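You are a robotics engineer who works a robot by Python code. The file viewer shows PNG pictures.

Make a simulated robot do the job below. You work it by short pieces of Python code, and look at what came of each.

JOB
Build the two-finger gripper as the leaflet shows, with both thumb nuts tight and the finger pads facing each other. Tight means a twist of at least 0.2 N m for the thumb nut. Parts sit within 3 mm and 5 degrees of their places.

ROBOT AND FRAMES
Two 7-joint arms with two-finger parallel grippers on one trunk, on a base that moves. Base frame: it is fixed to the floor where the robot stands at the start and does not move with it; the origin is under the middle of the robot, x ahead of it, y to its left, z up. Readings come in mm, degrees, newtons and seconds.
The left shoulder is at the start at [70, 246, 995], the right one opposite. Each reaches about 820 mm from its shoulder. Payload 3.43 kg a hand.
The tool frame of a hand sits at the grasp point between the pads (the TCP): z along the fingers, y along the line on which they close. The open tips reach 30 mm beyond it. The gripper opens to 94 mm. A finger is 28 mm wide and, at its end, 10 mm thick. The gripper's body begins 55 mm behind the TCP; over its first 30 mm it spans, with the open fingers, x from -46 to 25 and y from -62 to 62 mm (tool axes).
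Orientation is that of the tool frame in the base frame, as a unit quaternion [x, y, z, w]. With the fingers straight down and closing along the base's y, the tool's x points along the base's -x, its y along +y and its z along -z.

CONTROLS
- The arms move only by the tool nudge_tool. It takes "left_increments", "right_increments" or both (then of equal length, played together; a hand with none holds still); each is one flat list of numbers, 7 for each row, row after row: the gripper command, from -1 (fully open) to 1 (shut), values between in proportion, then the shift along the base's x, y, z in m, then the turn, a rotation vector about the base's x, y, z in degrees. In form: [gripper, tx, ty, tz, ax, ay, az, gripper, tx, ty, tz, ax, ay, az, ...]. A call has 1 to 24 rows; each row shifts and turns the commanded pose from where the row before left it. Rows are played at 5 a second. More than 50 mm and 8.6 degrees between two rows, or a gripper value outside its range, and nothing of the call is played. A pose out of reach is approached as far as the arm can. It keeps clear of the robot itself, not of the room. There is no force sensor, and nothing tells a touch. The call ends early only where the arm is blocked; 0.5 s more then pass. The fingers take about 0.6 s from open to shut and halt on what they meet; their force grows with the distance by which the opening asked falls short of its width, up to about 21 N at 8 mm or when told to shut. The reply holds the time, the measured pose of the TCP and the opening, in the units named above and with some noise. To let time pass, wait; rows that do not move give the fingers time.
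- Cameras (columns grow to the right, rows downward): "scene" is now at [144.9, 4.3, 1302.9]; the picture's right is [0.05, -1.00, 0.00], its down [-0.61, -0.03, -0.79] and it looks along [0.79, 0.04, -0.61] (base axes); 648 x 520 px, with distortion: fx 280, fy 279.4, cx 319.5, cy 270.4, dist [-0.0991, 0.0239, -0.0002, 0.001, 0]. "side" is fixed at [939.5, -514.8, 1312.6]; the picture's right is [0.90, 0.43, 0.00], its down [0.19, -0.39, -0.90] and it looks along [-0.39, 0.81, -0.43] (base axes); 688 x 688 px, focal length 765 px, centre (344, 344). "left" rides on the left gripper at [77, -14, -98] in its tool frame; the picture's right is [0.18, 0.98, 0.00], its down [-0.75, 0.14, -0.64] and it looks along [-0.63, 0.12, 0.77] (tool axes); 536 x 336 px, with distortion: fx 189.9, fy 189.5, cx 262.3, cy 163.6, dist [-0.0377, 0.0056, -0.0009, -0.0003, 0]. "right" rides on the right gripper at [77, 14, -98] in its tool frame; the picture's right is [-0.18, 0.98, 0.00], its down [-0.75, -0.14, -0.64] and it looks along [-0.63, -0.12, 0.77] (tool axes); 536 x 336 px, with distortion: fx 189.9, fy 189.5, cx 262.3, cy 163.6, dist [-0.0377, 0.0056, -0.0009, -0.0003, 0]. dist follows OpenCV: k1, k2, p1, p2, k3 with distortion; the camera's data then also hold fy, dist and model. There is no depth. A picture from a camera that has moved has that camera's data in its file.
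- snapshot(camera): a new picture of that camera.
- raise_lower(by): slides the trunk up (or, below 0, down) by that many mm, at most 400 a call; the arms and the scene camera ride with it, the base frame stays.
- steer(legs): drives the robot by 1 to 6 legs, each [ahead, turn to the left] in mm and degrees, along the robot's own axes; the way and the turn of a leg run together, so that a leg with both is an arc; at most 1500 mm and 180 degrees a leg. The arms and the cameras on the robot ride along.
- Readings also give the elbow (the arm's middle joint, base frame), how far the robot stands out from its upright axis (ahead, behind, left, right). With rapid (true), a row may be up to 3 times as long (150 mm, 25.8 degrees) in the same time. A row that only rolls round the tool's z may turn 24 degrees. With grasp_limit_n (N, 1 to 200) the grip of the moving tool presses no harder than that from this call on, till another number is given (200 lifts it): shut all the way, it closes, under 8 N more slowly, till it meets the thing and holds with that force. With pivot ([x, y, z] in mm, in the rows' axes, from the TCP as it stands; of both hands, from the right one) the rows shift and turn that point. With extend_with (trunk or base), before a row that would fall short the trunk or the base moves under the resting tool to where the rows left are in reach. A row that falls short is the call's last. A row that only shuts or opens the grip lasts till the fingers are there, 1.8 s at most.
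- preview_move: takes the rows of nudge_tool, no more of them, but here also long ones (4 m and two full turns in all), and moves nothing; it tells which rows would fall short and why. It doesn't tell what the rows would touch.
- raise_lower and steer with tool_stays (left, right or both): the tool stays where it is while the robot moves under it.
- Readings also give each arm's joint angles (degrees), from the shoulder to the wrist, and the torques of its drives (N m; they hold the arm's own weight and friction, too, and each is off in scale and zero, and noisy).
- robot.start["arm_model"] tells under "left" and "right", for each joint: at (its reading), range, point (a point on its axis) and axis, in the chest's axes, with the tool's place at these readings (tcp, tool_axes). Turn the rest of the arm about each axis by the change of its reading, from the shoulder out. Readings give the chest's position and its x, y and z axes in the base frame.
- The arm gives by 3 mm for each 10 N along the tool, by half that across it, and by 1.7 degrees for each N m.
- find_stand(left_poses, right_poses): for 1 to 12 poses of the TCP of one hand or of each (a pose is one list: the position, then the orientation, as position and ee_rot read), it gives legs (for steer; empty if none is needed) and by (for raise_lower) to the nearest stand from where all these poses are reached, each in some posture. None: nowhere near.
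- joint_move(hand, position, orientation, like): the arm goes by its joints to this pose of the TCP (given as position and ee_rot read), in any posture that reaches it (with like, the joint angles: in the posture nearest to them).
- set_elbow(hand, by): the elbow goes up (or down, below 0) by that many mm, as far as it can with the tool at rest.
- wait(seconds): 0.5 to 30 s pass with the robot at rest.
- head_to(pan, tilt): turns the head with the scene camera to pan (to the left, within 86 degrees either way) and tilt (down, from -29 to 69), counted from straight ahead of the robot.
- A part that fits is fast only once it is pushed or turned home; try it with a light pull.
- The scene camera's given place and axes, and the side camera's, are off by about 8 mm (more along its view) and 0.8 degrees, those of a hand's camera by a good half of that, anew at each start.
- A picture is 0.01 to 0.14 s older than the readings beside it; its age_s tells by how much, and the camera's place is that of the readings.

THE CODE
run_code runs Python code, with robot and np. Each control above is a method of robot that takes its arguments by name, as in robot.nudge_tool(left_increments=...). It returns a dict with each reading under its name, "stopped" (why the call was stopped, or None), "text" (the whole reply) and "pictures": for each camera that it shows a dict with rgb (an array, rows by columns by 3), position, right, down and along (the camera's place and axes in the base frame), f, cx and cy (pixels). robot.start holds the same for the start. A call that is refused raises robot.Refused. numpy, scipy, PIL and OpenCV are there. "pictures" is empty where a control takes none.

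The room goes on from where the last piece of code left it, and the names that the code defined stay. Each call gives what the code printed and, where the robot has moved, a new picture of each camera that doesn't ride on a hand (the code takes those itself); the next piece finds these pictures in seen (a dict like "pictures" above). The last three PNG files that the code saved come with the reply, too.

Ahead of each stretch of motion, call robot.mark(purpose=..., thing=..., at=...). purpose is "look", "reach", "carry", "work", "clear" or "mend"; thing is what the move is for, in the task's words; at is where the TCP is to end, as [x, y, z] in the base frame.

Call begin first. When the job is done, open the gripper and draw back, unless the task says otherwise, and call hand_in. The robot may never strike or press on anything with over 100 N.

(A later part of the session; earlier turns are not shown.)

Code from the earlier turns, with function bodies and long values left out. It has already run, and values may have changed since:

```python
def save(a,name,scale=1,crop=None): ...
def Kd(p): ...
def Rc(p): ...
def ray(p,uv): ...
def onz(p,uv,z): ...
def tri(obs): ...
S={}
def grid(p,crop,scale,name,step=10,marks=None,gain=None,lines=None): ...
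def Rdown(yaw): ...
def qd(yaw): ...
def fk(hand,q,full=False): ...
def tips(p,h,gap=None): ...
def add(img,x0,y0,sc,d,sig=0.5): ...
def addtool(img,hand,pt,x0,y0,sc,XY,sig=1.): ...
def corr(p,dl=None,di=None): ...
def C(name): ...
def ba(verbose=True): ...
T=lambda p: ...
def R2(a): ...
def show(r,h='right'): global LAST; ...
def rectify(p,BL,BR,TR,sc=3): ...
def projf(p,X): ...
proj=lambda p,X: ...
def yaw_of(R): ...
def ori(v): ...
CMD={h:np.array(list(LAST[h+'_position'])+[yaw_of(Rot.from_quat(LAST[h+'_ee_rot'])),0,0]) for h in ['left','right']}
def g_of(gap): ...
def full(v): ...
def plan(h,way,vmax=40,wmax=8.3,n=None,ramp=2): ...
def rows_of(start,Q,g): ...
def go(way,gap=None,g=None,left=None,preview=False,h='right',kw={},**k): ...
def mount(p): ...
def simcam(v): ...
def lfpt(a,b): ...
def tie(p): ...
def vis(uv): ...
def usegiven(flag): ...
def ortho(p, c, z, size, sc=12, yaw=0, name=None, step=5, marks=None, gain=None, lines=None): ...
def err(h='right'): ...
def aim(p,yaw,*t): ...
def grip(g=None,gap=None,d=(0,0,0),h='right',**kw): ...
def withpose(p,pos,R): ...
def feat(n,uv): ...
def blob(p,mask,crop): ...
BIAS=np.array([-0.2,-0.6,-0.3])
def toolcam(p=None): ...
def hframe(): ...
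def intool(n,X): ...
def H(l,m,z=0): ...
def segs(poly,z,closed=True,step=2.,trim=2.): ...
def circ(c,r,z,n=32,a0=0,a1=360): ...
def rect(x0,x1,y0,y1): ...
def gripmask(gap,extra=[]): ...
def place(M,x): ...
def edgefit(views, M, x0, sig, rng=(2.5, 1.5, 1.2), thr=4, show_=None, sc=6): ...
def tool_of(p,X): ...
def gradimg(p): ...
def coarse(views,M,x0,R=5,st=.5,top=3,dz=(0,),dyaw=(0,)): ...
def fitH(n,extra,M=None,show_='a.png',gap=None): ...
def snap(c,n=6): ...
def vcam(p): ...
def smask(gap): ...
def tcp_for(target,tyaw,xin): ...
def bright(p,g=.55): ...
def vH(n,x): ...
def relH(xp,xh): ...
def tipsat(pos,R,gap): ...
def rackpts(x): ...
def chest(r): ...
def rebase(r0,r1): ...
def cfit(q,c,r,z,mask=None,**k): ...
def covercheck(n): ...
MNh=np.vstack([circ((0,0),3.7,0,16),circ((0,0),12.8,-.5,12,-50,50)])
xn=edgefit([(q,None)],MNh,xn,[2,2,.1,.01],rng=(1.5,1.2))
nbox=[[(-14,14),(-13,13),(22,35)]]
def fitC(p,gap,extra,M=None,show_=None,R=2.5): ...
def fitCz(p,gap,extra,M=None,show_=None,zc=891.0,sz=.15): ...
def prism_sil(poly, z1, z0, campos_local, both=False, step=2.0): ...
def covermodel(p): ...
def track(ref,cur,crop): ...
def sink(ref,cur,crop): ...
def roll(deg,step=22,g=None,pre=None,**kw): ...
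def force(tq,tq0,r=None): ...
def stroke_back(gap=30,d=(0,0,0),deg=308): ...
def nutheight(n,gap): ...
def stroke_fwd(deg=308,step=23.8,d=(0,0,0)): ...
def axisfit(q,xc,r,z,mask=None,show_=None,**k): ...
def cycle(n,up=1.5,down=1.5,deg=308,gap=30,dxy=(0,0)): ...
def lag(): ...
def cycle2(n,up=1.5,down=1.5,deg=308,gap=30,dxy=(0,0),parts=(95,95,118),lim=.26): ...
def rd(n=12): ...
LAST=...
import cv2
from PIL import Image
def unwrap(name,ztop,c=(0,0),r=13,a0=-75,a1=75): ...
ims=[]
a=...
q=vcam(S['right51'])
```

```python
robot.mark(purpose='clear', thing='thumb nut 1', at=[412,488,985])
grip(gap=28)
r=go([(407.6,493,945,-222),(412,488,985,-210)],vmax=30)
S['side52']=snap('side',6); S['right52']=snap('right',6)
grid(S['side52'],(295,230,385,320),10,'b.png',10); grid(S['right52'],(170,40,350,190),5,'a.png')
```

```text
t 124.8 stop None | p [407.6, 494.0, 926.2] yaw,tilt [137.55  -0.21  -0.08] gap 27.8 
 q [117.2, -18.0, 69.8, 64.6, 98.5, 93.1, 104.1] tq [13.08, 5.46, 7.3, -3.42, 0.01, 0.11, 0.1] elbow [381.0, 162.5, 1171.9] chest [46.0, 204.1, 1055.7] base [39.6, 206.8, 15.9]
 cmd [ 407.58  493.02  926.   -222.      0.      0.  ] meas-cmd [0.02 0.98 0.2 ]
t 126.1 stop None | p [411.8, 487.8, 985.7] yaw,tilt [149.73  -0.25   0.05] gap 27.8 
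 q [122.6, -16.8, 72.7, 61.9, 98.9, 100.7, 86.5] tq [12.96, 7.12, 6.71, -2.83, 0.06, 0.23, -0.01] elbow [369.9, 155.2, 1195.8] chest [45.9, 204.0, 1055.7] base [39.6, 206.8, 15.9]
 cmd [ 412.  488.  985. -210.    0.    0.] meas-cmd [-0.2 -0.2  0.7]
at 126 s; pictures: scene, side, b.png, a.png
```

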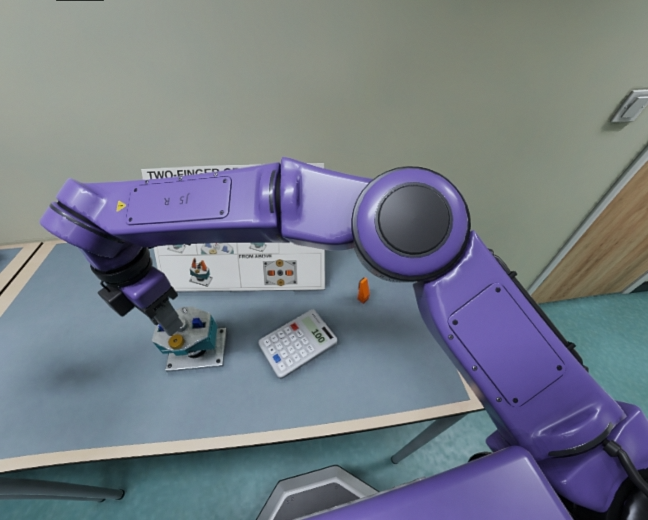

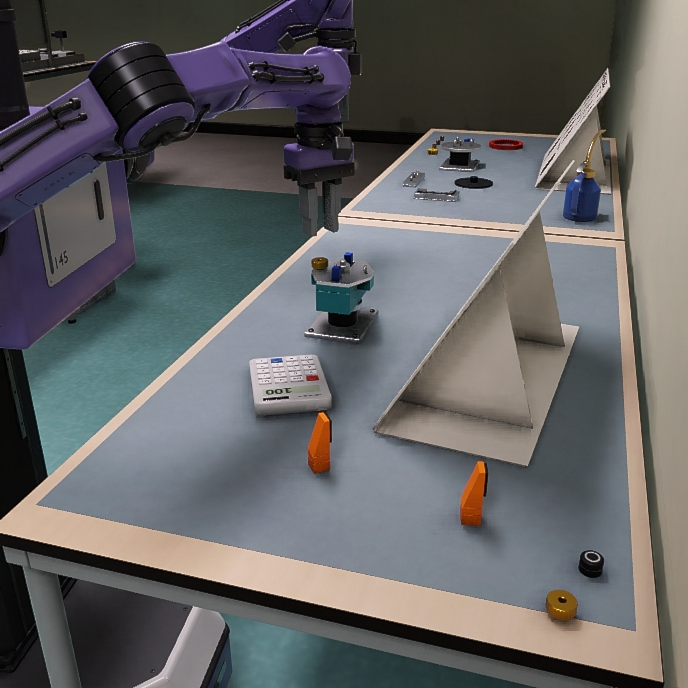

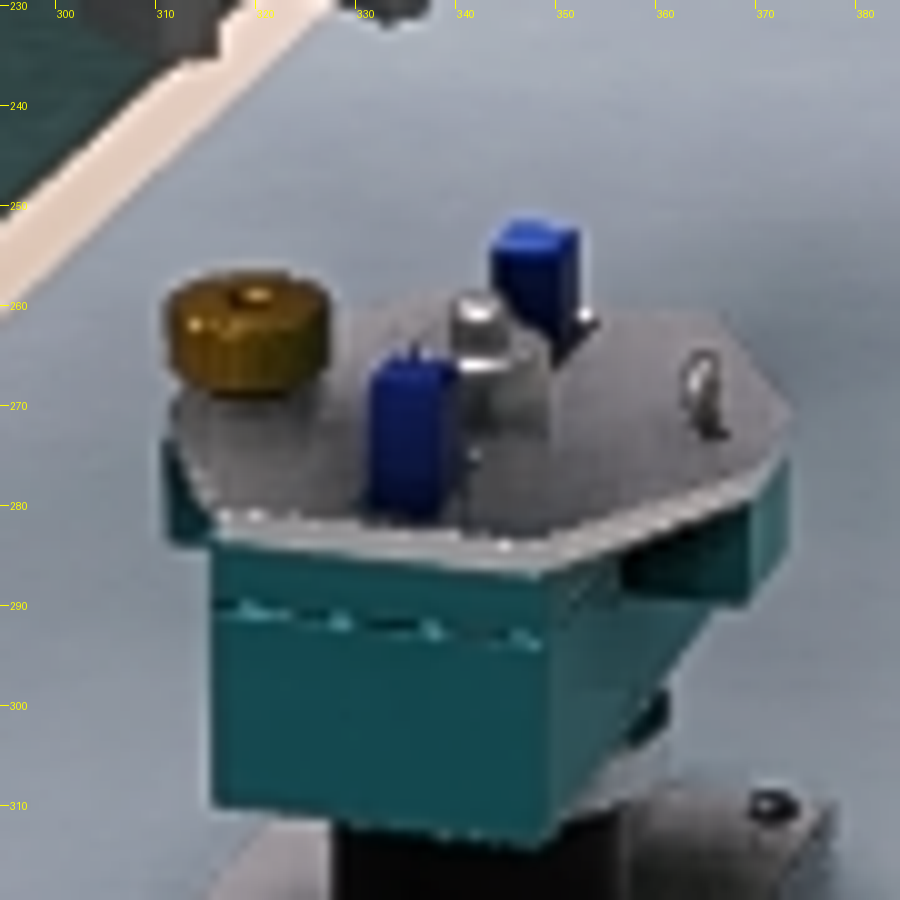

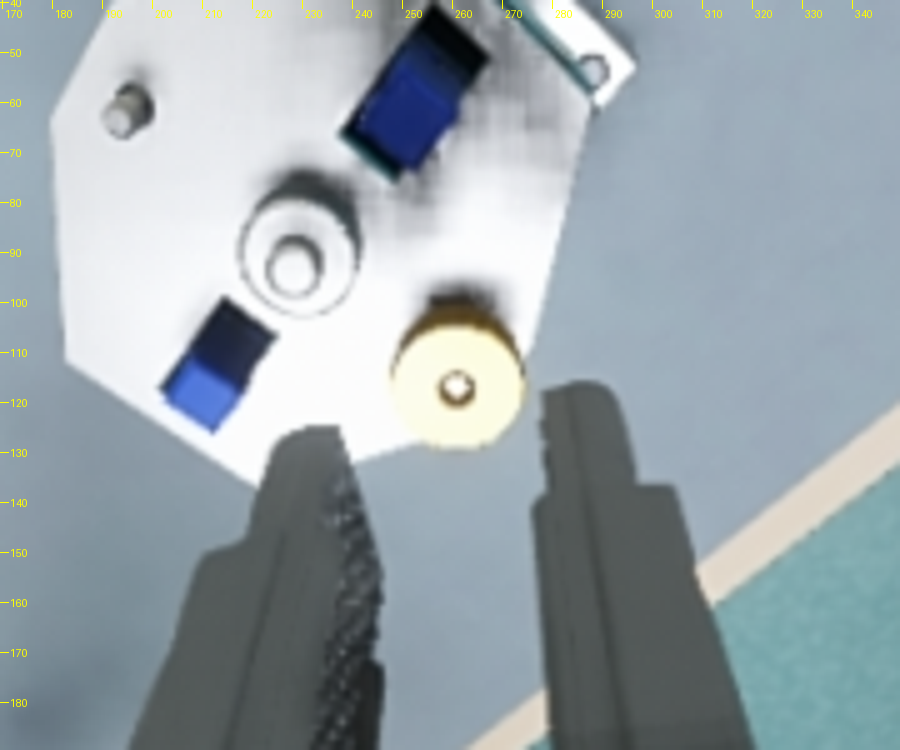

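```python
c=C('side52')
for z in [891.1,903.5,905.7,908]:
    print(z,proj(c,[H(0,37,z),H(0,-37,z)]).round(1).tolist())
# nut 2 on the table for comparison
grid(S['side52'],(535,535,615,630),10,'a.png',10)
print(proj(c,[[888.1,25.3,814],[888.1,25.3,799.3],[902.7,92.5,814.7],[902.7,92.5,799.3]]).round(1))
for a in [44,46,48,50]:
    h=15.8+a; sh=np.array([39.6,206.8])+R2(a)@(np.array([45.9,204])-[39.6,206.8])+R2(h)@[70,-246]
    print(a,sh.round(),[int(np.linalg.norm(sh-t)) for t in [(888,25),(903,92.5),(592,130),(778,117),(444,500),(480,505),(448.5,468)]])
```

```text
891.1 [[308.0, -510.3], [374.6, -521.9]]
903.5 [[307.7, -526.4], [374.8, -538.5]]
905.7 [[307.7, -529.3], [374.9, -541.5]]
908 [[307.6, -532.3], [374.9, -544.6]]
[[562.  599.3]
 [559.9 611.7]
 [591.9 556.5]
 [589.6 569. ]]
44 [294. 146.] [606, 611, 298, 484, 384, 404, 357]
46 [296. 155.] [606, 610, 297, 483, 375, 395, 348]
48 [298. 164.] [606, 609, 296, 482, 366, 386, 339]
50 [299. 173.] [607, 609, 296, 482, 357, 378, 330]
at 126 s; pictures: a.png
```

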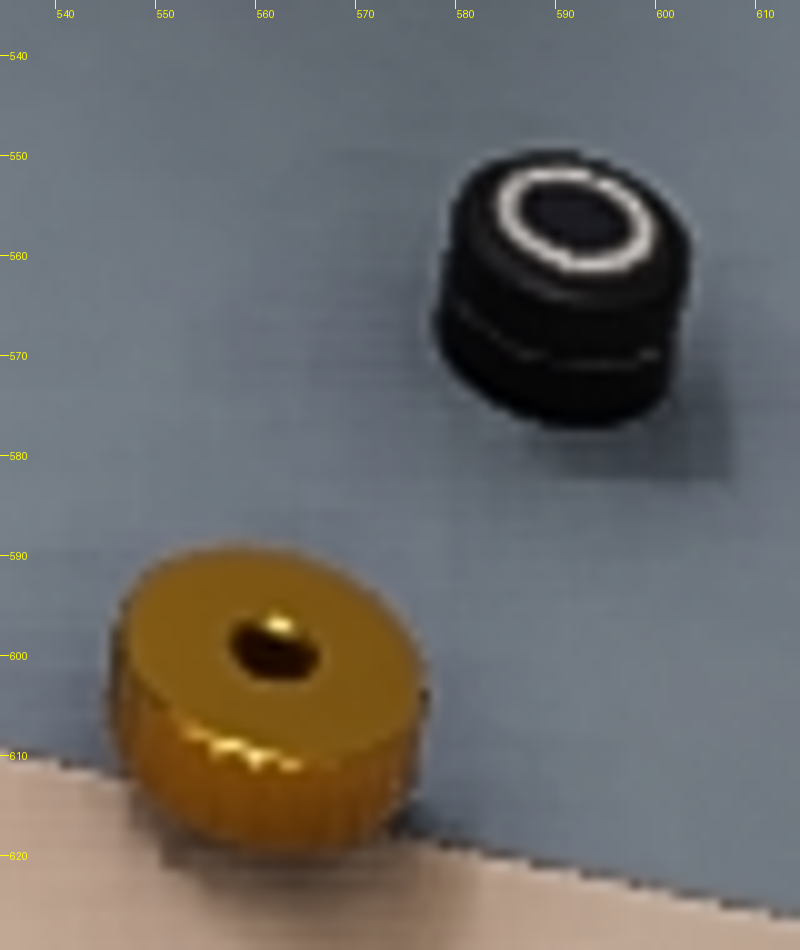

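```python
for z in [891.1,903.5,905.7,908]:
    print(z,proj(c,[H(0,37,z-887.2),H(0,-37,z-887.2)]).round(1).tolist())
robot.mark(purpose='reach', thing='thumb nut 2', at=[888,25,880])
r0=LAST; keep=CMD['right'].copy()
r1=robot.steer(legs=[[0,46]],tool_stays='right'); print(r1['text']); show(r1); rebase(r0,r1)
CMD['right']=keep; print(err(), lag())
```

```text
891.1 [[319.4, 268.5], [364.5, 273.3]]
903.5 [[319.3, 261.1], [364.6, 265.8]]
905.7 [[319.3, 259.7], [364.6, 264.5]]
908 [[319.2, 258.4], [364.6, 263.0]]
clock: 133.4
left_position: [-190.7, 780.8, 1092.3]
left_ee_rot: [-0.514, 0.858, -0.001, 0.001]
left_finger_gap: 94.1
left_joint angles: [168.1, 79.0, 41.4, 95.6, -3.2, -160.9, 85.9]
left_joint torques: [7.9, -13.14, 6.95, -1.26, -0.08, 0.06, -0.05]
left_elbow: [-370.2, 550.1, 1123.0]
right_position: [411.7, 488.1, 985.2]
right_ee_rot: [0.967, -0.256, 0.0, -0.003]
right_finger_gap: 27.8
right_joint angles: [143.0, 48.4, 52.2, 117.3, 91.9, 97.1, 117.0]
right_joint torques: [10.8, -4.56, 8.49, -2.54, 0.06, 0.23, 0.14]
right_elbow: [538.7, 179.1, 1213.6]
trunk travel left (down, up): [-634.0, 206.0]
robot x, y, heading: [42.4, 202.6, 61.7]
stands out: [478.0, 272.0, 589.0, 524.0]
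chest position: [45.2, 203.5, 1052.9]
chest axes: [[0.4715, 0.8819, -0.0001], [-0.8819, 0.4715, 0.0], [0.0, 0.0001, 1.0]]
head pan, tilt: [-15.0, 48.0]
t 133.4 stop None | p [411.7, 488.1, 985.2] yaw,tilt [150.34  -0.09   0.33] gap 27.8 
 q [143.0, 48.4, 52.2, 117.3, 91.9, 97.1, 117.0] tq [10.8, -4.56, 8.49, -2.54, 0.06, 0.23, 0.14] elbow [538.7, 179.1, 1213.6] chest [45.2, 203.5, 1052.9] base [42.4, 202.6, 61.7]
heading 15.765171590665798 61.86920791762626 chest [  45.9  204.  1055.7] [  45.2  203.5 1052.9]
left carried [-191.14  781.36 1092.9    61.92    0.      0.  ] read [-190.7, 780.8, 1092.3]
right carried [  94.39  664.22  985.   -163.9     0.      0.  ] read [411.7, 488.1, 985.2]
[-0.3  0.1  0.2] 0.3440379372050302
at 133 s; pictures: scene, side
```

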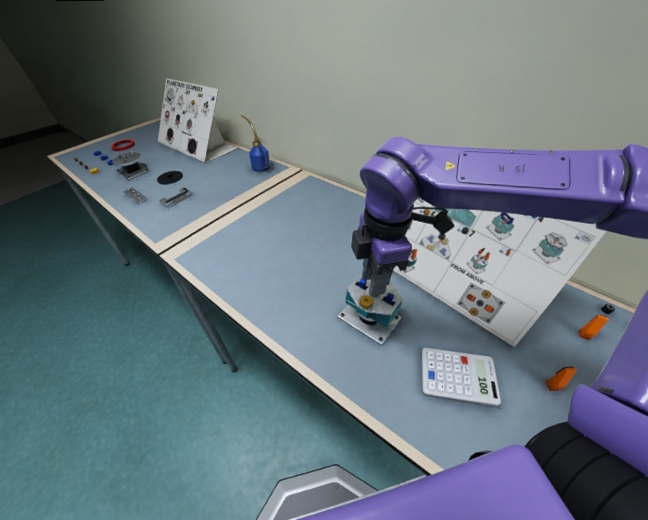

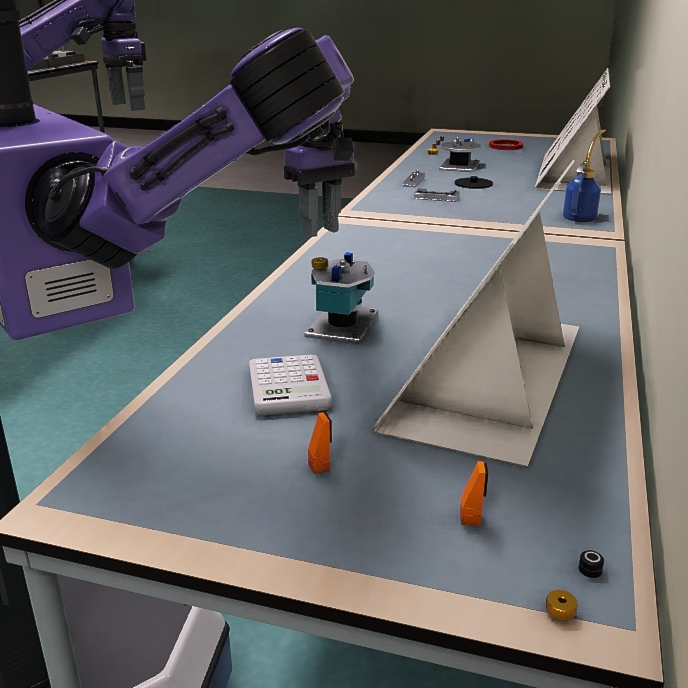

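```python
A_=np.array([618,225,802.]);B_=np.array([768,232,1063.]);Cc_=np.array([750,652,1064.])
LP=np.array([A_+(B_-A_)*s+(Cc_-B_)*t for s in np.linspace(0,1,31) for t in np.linspace(0,1,43)])
# back stand
LP=np.vstack([LP,[A_+(B_-A_)*s*.8+(np.array([850,240,802.])-A_-(B_-A_)*s*.8)*u+(Cc_-B_)*t for s in np.linspace(0,1,10) for u in np.linspace(0,1,10) for t in np.linspace(0,1,10)]])
def clear(Q,LPs=LP):
    out=[]
    for v in Q:
        p=v[:3]; d=[]
        cam=np.r_[p[:2]+R2(v[3]+180)@[95,-14],p[2]+100]; d.append(np.linalg.norm(LPs-cam,axis=1).min()-35)
        for r,z0,z1 in [(38,-31,55),(72,55,150),(60,150,260)]:
            dr=np.maximum(np.linalg.norm(LPs[:,:2]-p[:2],axis=1)-r,0); dz=np.maximum(np.maximum(p[2]+z0-LPs[:,2],LPs[:,2]-p[2]-z1),0); d.append(np.hypot(dr,dz).min())
        out.append(d)
    out=np.array(out); print('min clearance cam,fingers,body,wrist',out.min(0).round(),'at rows',out.argmin(0)); return out
way=[(535,325,985,-172),(590,170,975,-142),(690,40,950,-112),(840,22,905,-84),(888.3,25.9,866,-75)]
Q=plan('right',way,vmax=46); clear(Q); go(way,gap=42,preview=True,vmax=46)
```

```text
min clearance cam,fingers,body,wrist [ 52.  78.  86. 140.] at rows [9 7 8 9]
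18 rows: every row is in reach
at 133 s; pictures: scene, side
```

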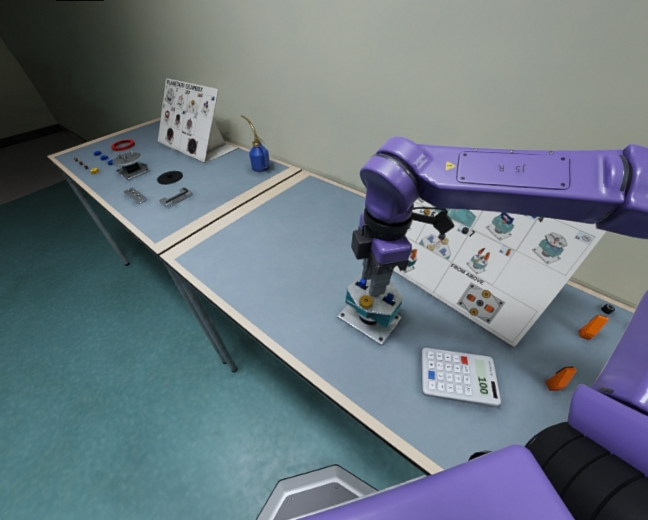

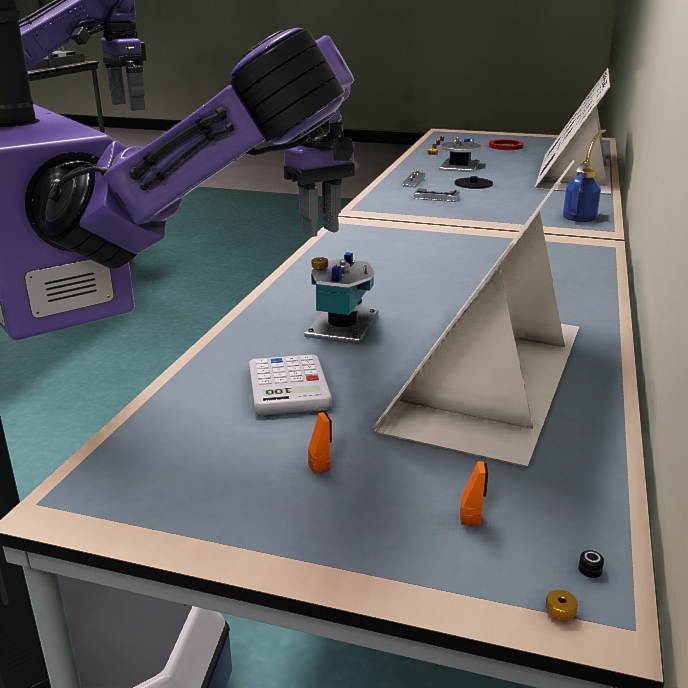

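```python
robot.mark(purpose='reach', thing='thumb nut 2', at=[888.3,25.9,837.3])
r=go(way,gap=42,vmax=46)
S['right53']=p=snap('right',8); S['side53']=snap('side',4)
Image.fromarray(p['rgb']).resize((1072,672),Image.BICUBIC).save('b.png')
q=vcam(p); zt=814-p['right_p'][2]
ortho(q,(0,0),zt,70,12,0,'a.png')
print(zt, cfit(q,(0,0),12.9,zt), cfit(q,(0,0),3.5,zt))
```

```text
t 137.6 stop None | p [887.8, 26.1, 866.3] yaw,tilt [-74.56   0.57   0.  ] gap 41.5 
 q [82.6, 94.5, 97.7, 39.0, 53.8, 111.5, -135.3] tq [3.12, 3.31, 6.4, 0.61, 0.13, 0.02, 0.09] elbow [554.2, 17.6, 1053.0] chest [44.8, 204.3, 1049.3] base [42.4, 202.6, 61.6]
 cmd [888.3  25.9 866.  -75.    0.    0. ] meas-cmd [-0.5  0.2  0.3]
  fit [  0.65   0.03 -51.82   0.  ] +- [0.1  0.1  0.01 0.01] n 24 med res 0.11
  fit [  0.62   0.18 -51.82  -0.  ] +- [0.11 0.1  0.01 0.01] n 24 med res 0.2
-51.82000000000005 [  0.65   0.03 -51.82] [  0.62   0.18 -51.82]
at 138 s; pictures: scene, side, b.png, a.png
```

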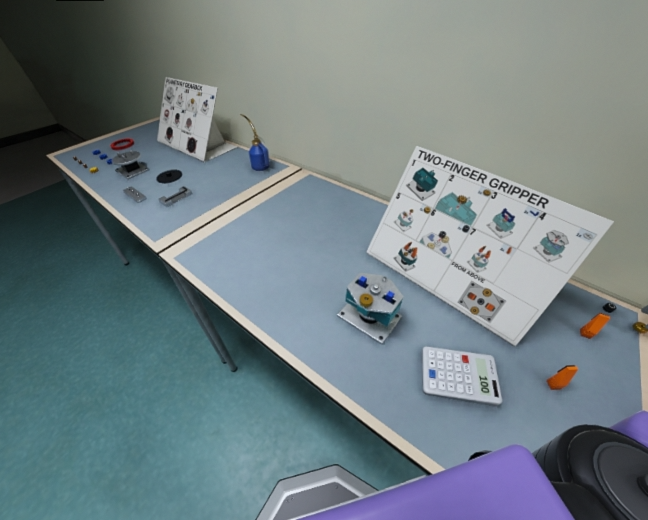

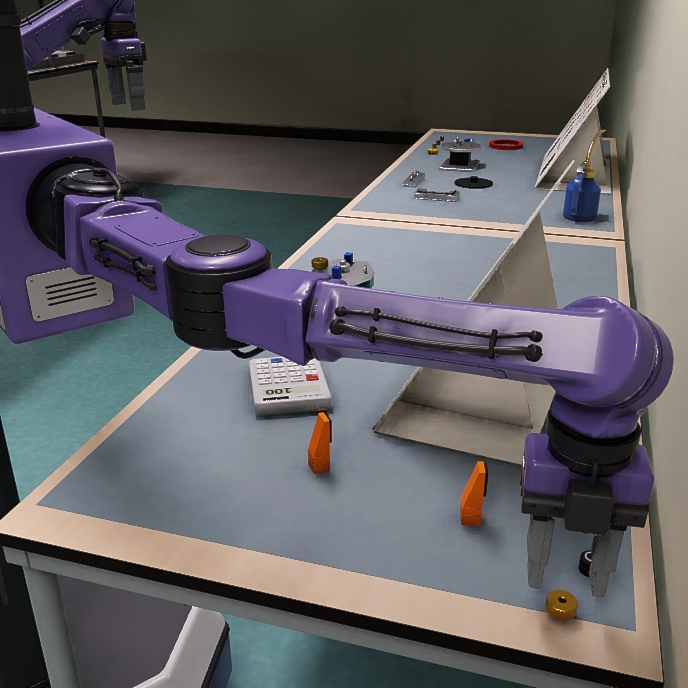

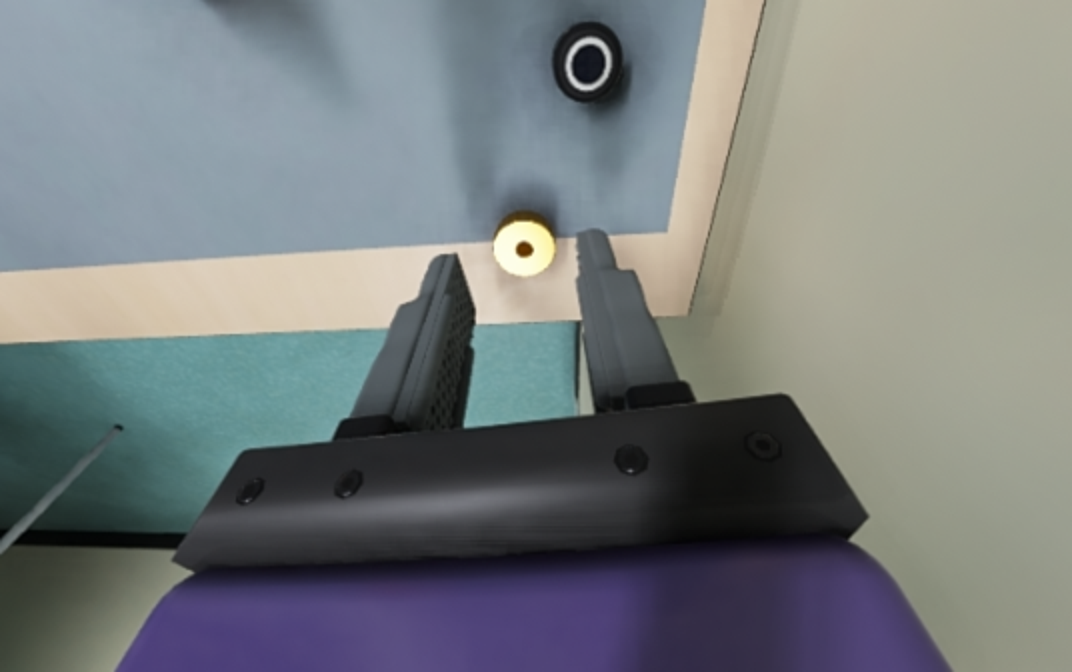

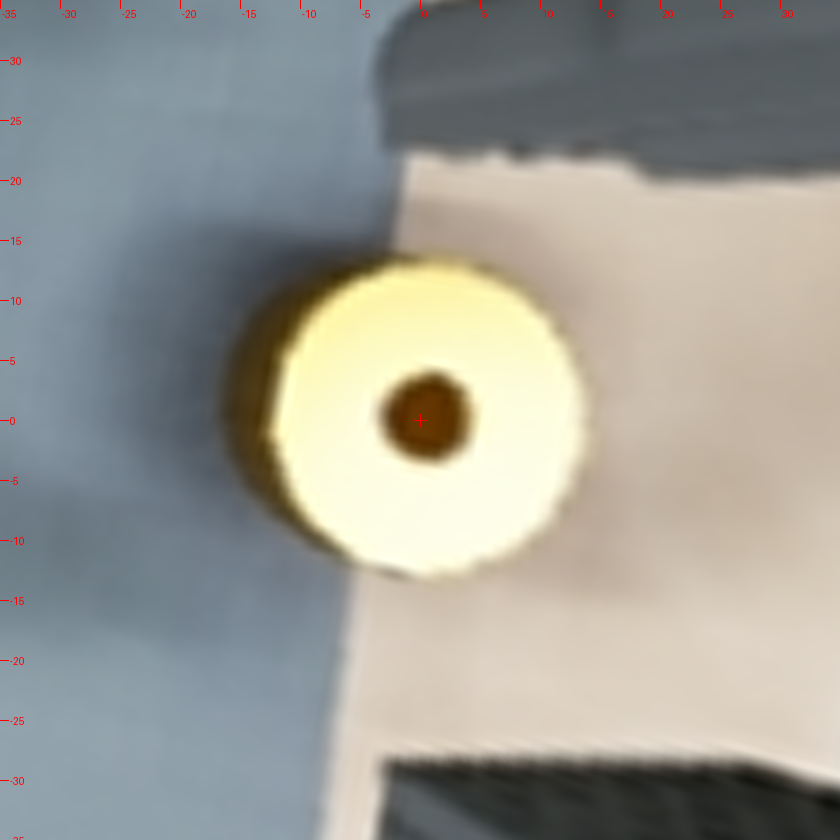

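```python
c=C('right53')
print('table far edge',onz(c,(345,157.5),799.3),onz(c,(381,2),799.3))
qc=vcam(S['right53']); pc=onz(qc,(294.3,31.5),814.7-S['right53']['right_p'][2]); print(pc)
xcap=cfit(qc,pc[:2],6.3,pc[2]); print('cap',S['right53']['right_p'][:2]+R2(yaw_of(S['right53']['right_R']))@xcap[:2])
ortho(qc,xcap[:2],pc[2],40,20,0,'b.png')
d=R2(-75)@np.array([.65,.08])
r=go([(888.3+d[0],25.9+d[1],837.3,-75)],gap=36,vmax=20)
S['right54']=p=snap('right',8)
q=vcam(p); zt=814-p['right_p'][2]
ortho(q,(0,0),zt,70,12,0,'a.png')
print(zt, cfit(q,(0,0),12.9,zt), cfit(q,(0,0),3.5,zt))
```

```text
table far edge [979.34 -13.93 799.3 ] [958.65 112.13 799.3 ]
[-60.08  32.53 -51.12]
  fit [-60.26  33.2  -51.12  -0.  ] +- [0.12 0.08 0.01 0.01] n 21 med res 0.29
cap [904.36  92.3 ]
t 138.5 stop None | p [888.2, 26.5, 836.2] yaw,tilt [-74.56   0.35  -0.46] gap 35.6 
 q [80.6, 94.6, 90.0, 39.9, 65.4, 102.4, -130.4] tq [2.07, 3.58, 6.16, -0.35, 0.08, 0.09, 0.13] elbow [553.5, 18.3, 1055.0] chest [45.4, 204.5, 1055.6] base [42.4, 202.6, 61.6]
 cmd [888.55  25.29 837.3  -75.     0.     0.  ] meas-cmd [-0.35  1.21 -1.1 ]
  fit [  0.68  -0.69 -22.84   0.  ] +- [0.08 0.08 0.01 0.01] n 24 med res 0.08
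  fit [  0.67  -0.71 -22.84  -0.  ] +- [0.09 0.13 0.01 0.01] n 24 med res 0.17
-22.840000000000032 [  0.68  -0.69 -22.84] [  0.67  -0.71 -22.84]
at 139 s; pictures: scene, side, b.png, a.png
```

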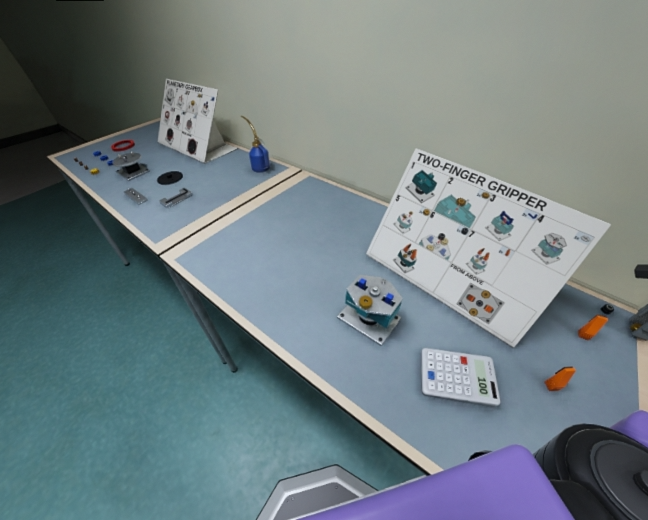

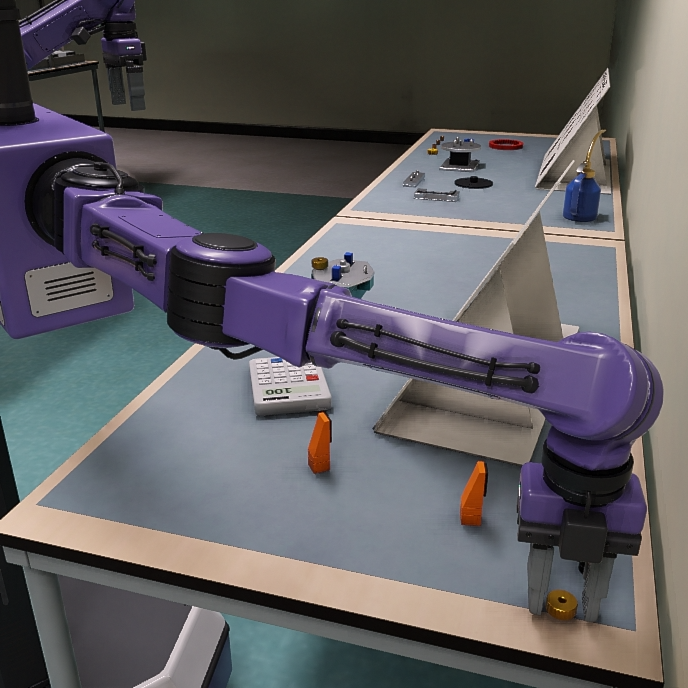

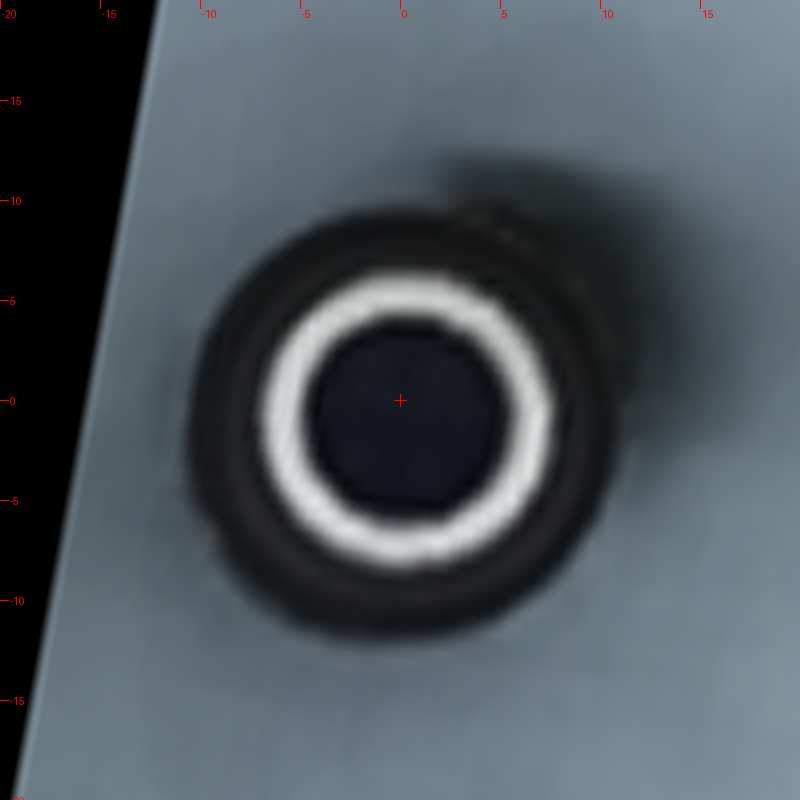

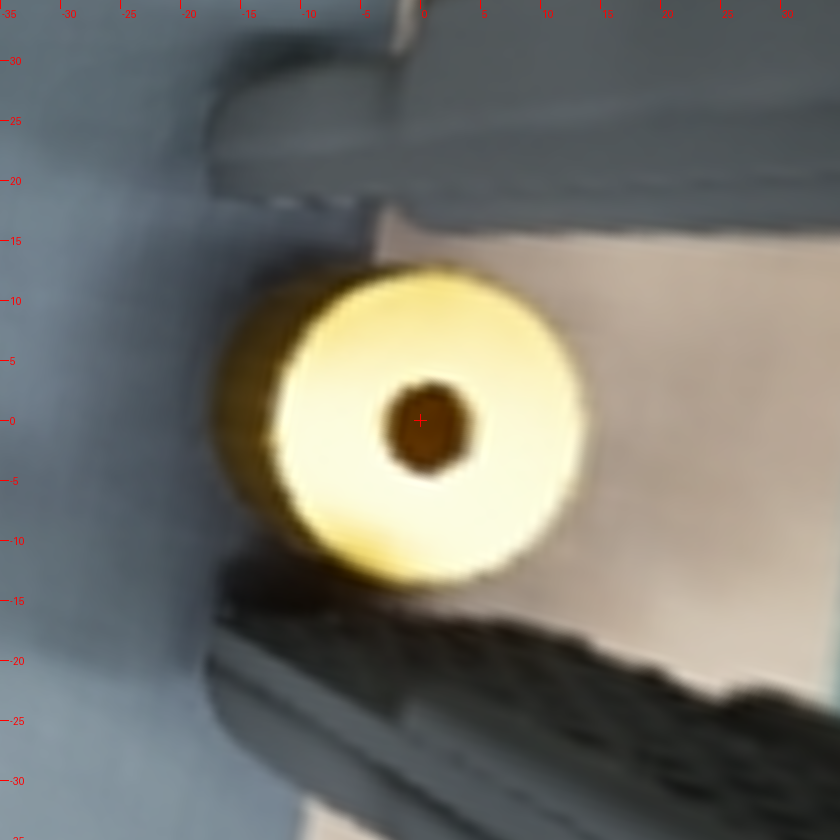

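```python
d=R2(-75)@np.array([.7,-.5])
grip(g=1,d=(d[0],d[1],.2))
S['right55']=p=snap('right',8); q=vcam(p); zt=814-p['right_p'][2]
print('xn1',xn); xn2=edgefit([(q,None)],MNh,[0,0,zt,0],[2,2,.01,.01],rng=(2,1.5,1.2)); 
ortho(q,(0,0),zt,70,12,0,'a.png')
c=C('right53'); grid(S['right53'],(270,130,390,220),8,'b.png')
for uv in [(288,165),(288,185),(288,205)]: print('floor/wall',onz(c,uv,0))
```

```text
t 139.2 stop None | p [887.9, 25.1, 836.3] yaw,tilt [-74.56   0.35  -0.46] gap 25.0 
 q [80.6, 94.9, 90.1, 40.3, 65.2, 102.5, -130.3] tq [2.59, 3.23, 6.52, -0.29, 0.05, 0.1, 0.07] elbow [555.1, 13.2, 1054.9] chest [45.5, 204.6, 1055.6] base [42.4, 202.6, 61.6]
 cmd [888.24  24.49 837.5  -75.     0.     0.  ] meas-cmd [-0.34  0.61 -1.2 ]
xn1 [  0.34  -0.22 -23.28  -0.  ]
  fit [  0.14  -0.18 -23.02  -0.  ] +- [0.09 0.09 0.01 0.01] n 28 med res 0.12
floor/wall [1103.74 -688.18    0.  ]
floor/wall [1134.96 -875.33    0.  ]
floor/wall [ 1173.16 -1103.23     0.  ]
at 139 s; pictures: scene, side, a.png, b.png
```

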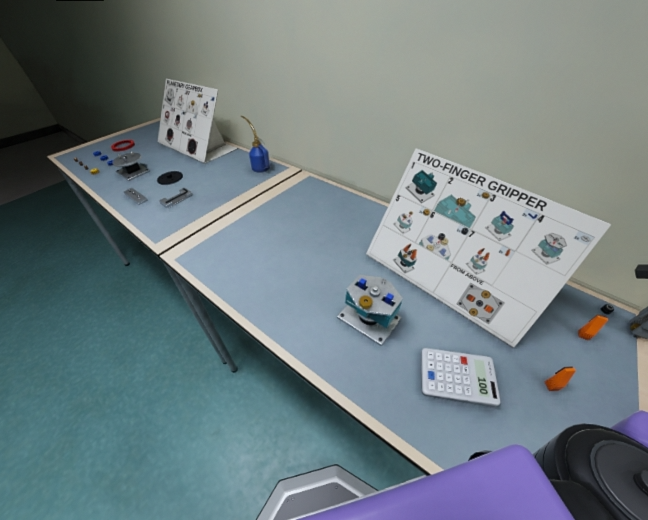

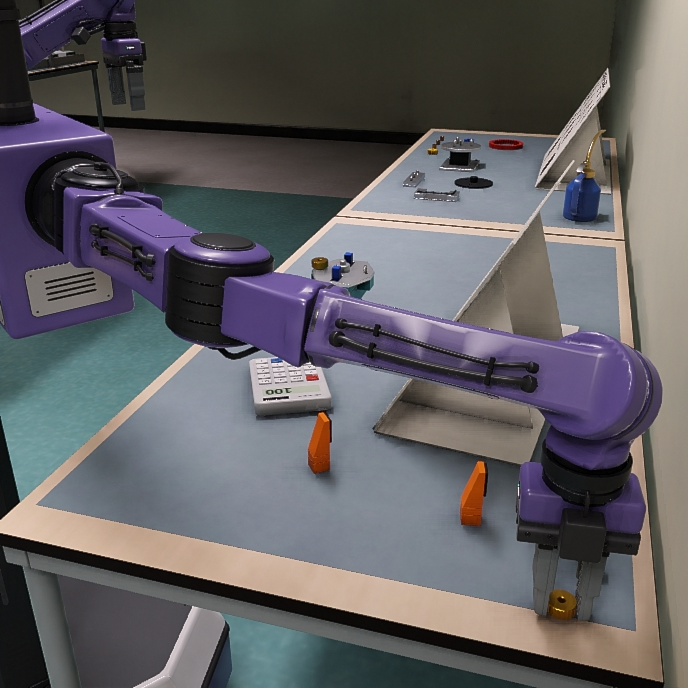

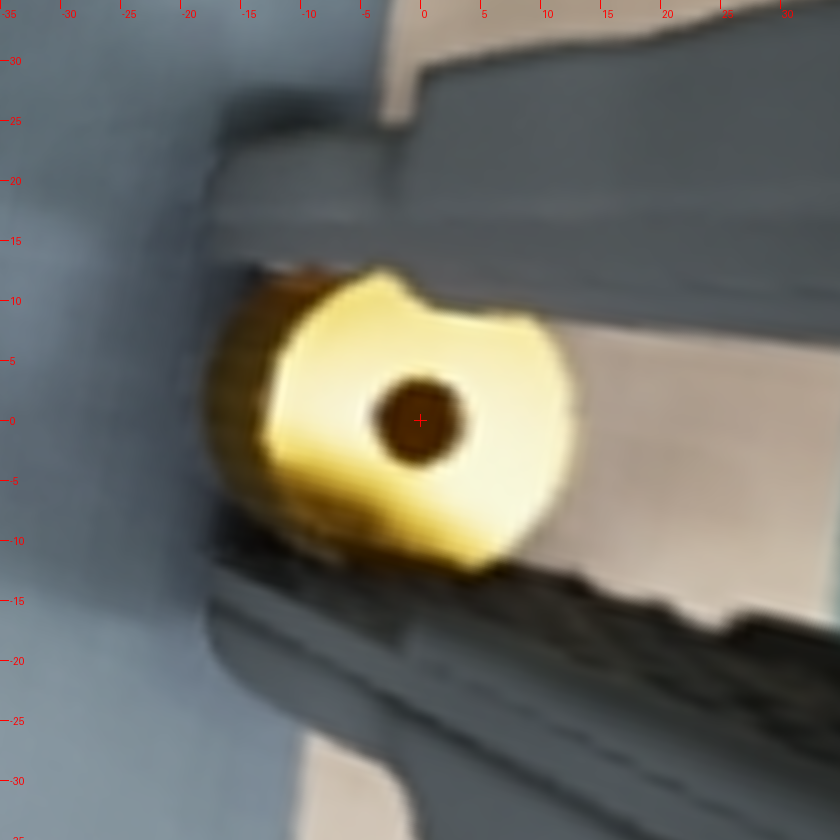

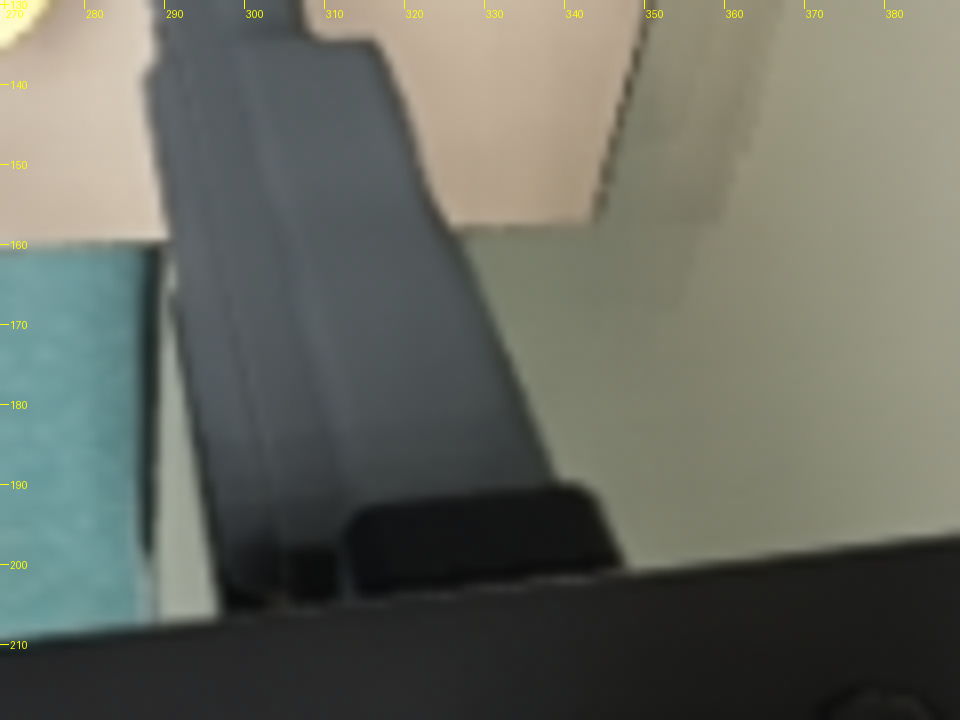

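```python
c=C('right53'); print('mirror image of the table corner',onz(c,(358,158),799.3),onz(c,(353.5,168),775))
c=C('side53'); 
for uv in [(672,365),(655,495),(645,515)]:
    for z in [866+190,866+75]: print(uv,z,onz(c,uv,z).round())
T2=H(0,-37,0)[:2]-BIAS[:2]; print(T2)
way=[(884,24,868,-73),(800,18,925,-56),(672,48,962,-27),(582,180,975,3),(535,350,978,32),(T2[0],T2[1],972,55)]
Q=plan('right',way,vmax=44); clear(Q); r=go(way,preview=True,vmax=44)
if 'every row' in r['text']:
    robot.mark(purpose='carry', thing='thumb nut 2', at=[T2[0],T2[1],933])
    go(way,vmax=44); S['right56']=p=snap('right',8); S['side56']=snap('side',4)
    grid(p,(180,30,340,190),6,'a.png')
```

```text
mirror image of the table corner [993.43 -13.34 799.3 ] [1010.79  -47.12  775.  ]
(672, 365) 1056 [ 936.   30. 1056.]
(672, 365) 941 [937. 275. 941.]
(655, 495) 1056 [ 941. -138. 1056.]
(655, 495) 941 [944.  32. 941.]
(645, 515) 1056 [ 938. -159. 1056.]
(645, 515) 941 [939.   2. 941.]
[480.47 505.8 ]
min clearance cam,fingers,body,wrist [ 93.  79.  89. 145.] at rows [ 3 11 10  9]
20 rows: every row is in reach
t 143.8 stop None | p [478.7, 505.6, 972.5] yaw,tilt [55.13 -0.52 -0.25] gap 25.0 
 q [89.4, 57.6, 105.2, 109.2, 46.1, 131.8, -169.4] tq [12.08, -0.1, 10.08, 0.77, 0.12, 0.08, 0.06] elbow [583.5, 199.5, 1081.9] chest [46.6, 202.9, 1071.8] base [42.3, 202.6, 61.6]
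 cmd [480.47 505.8  972.    55.     0.     0.  ] meas-cmd [-1.77 -0.2   0.5 ]
at 144 s; pictures: scene, side, a.png
```

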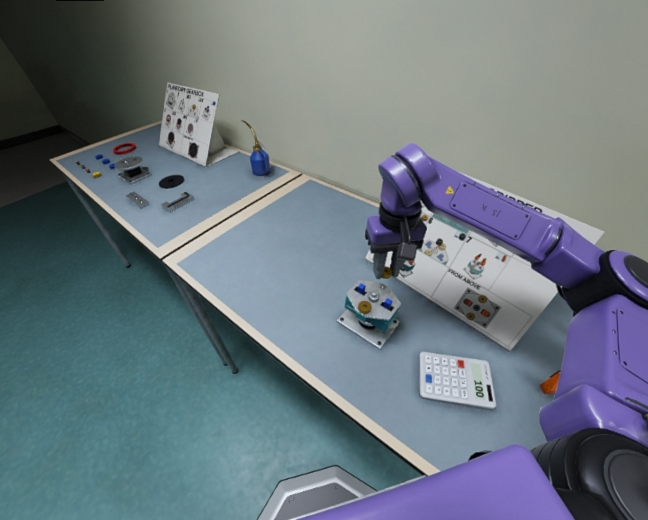

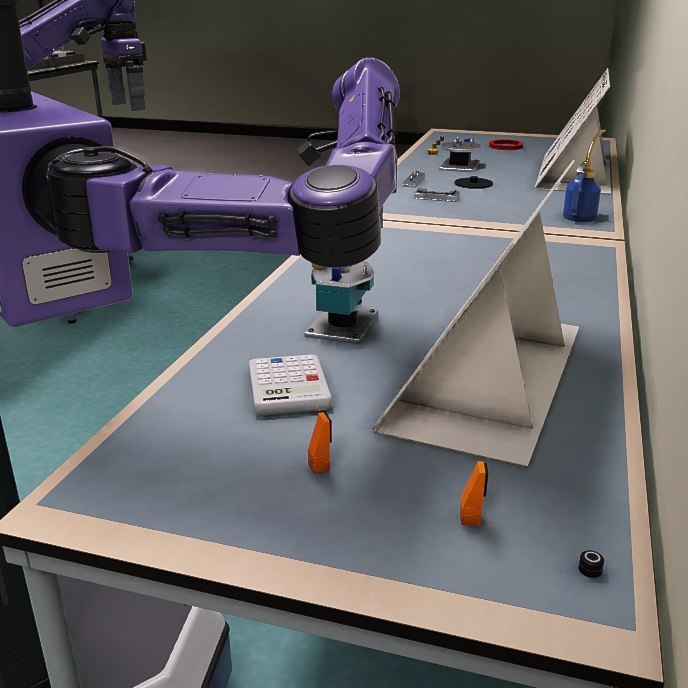

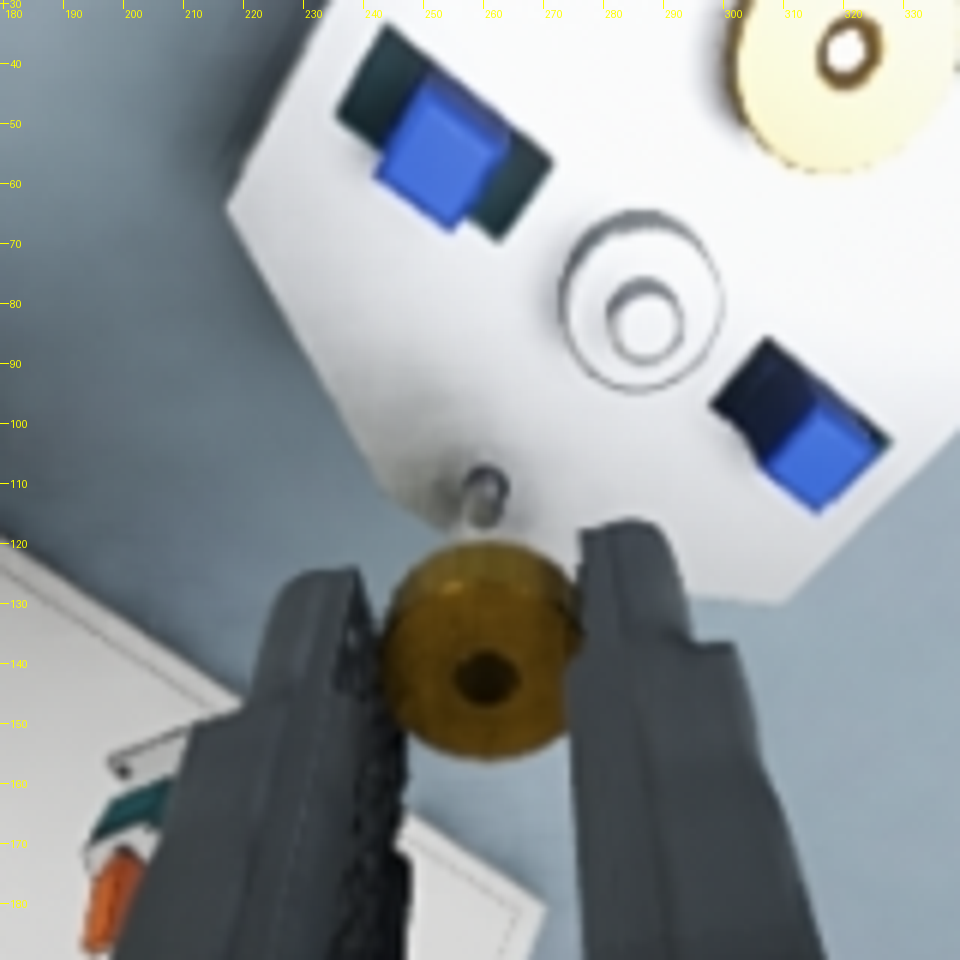

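```python
p=S['right56']; q=vcam(p); MSIDE=-1
a=edgefit([(q,None)],MNh,xn2,[2,2,.01,.01],rng=(2,1.5,1.2))
xc=fitCz(p,25,nbox,covermodel(p),show_='b.png' if False else None,sz=2)
print('cover',xc,'expected z',891.1-p['right_p'][2]); hole=xc[:2]+R2(xc[3])@[0,-37]; print('hole',hole)
xc1=fitCz(p,25,nbox,covermodel(p),sz=.15); print('hole (z fixed)',xc1[:2]+R2(xc1[3])@[0,-37])
zs=903.5-p['right_p'][2]
ortho(q,(0,0),zs,30,28,0,'a.png',marks=[hole,a[:2]])
ortho(q,(0,0),891.1-p['right_p'][2],30,28,0,'b.png',marks=[hole,a[:2]])
```

```text
fit [  0.05  -0.19 -23.02   0.  ] +- [0.08 0.12 0.01 0.01] n 28 med res 0.1
  coarse [(6.25, [-24.9, 25.5, -80.9, 43.7]), (4.73, [-26.4, 26.5, -80.9, 43.7])]
  fit [-24.71  25.31 -79.64  43.16] +- [0.07 0.06 0.18 0.11] n 127 med res 0.22
cover [-24.71  25.31 -79.64  43.16] expected z -80.7600000000001
hole [ 0.6  -1.69]
  coarse [(6.25, [-24.9, 25.5, -80.9, 43.7]), (4.73, [-26.4, 26.5, -80.9, 43.7])]
  fit [-24.66  25.36 -79.83  43.16] +- [0.08 0.07 0.2  0.11] n 127 med res 0.3
hole (z fixed) [ 0.65 -1.63]
at 144 s; pictures: a.png, b.png
```

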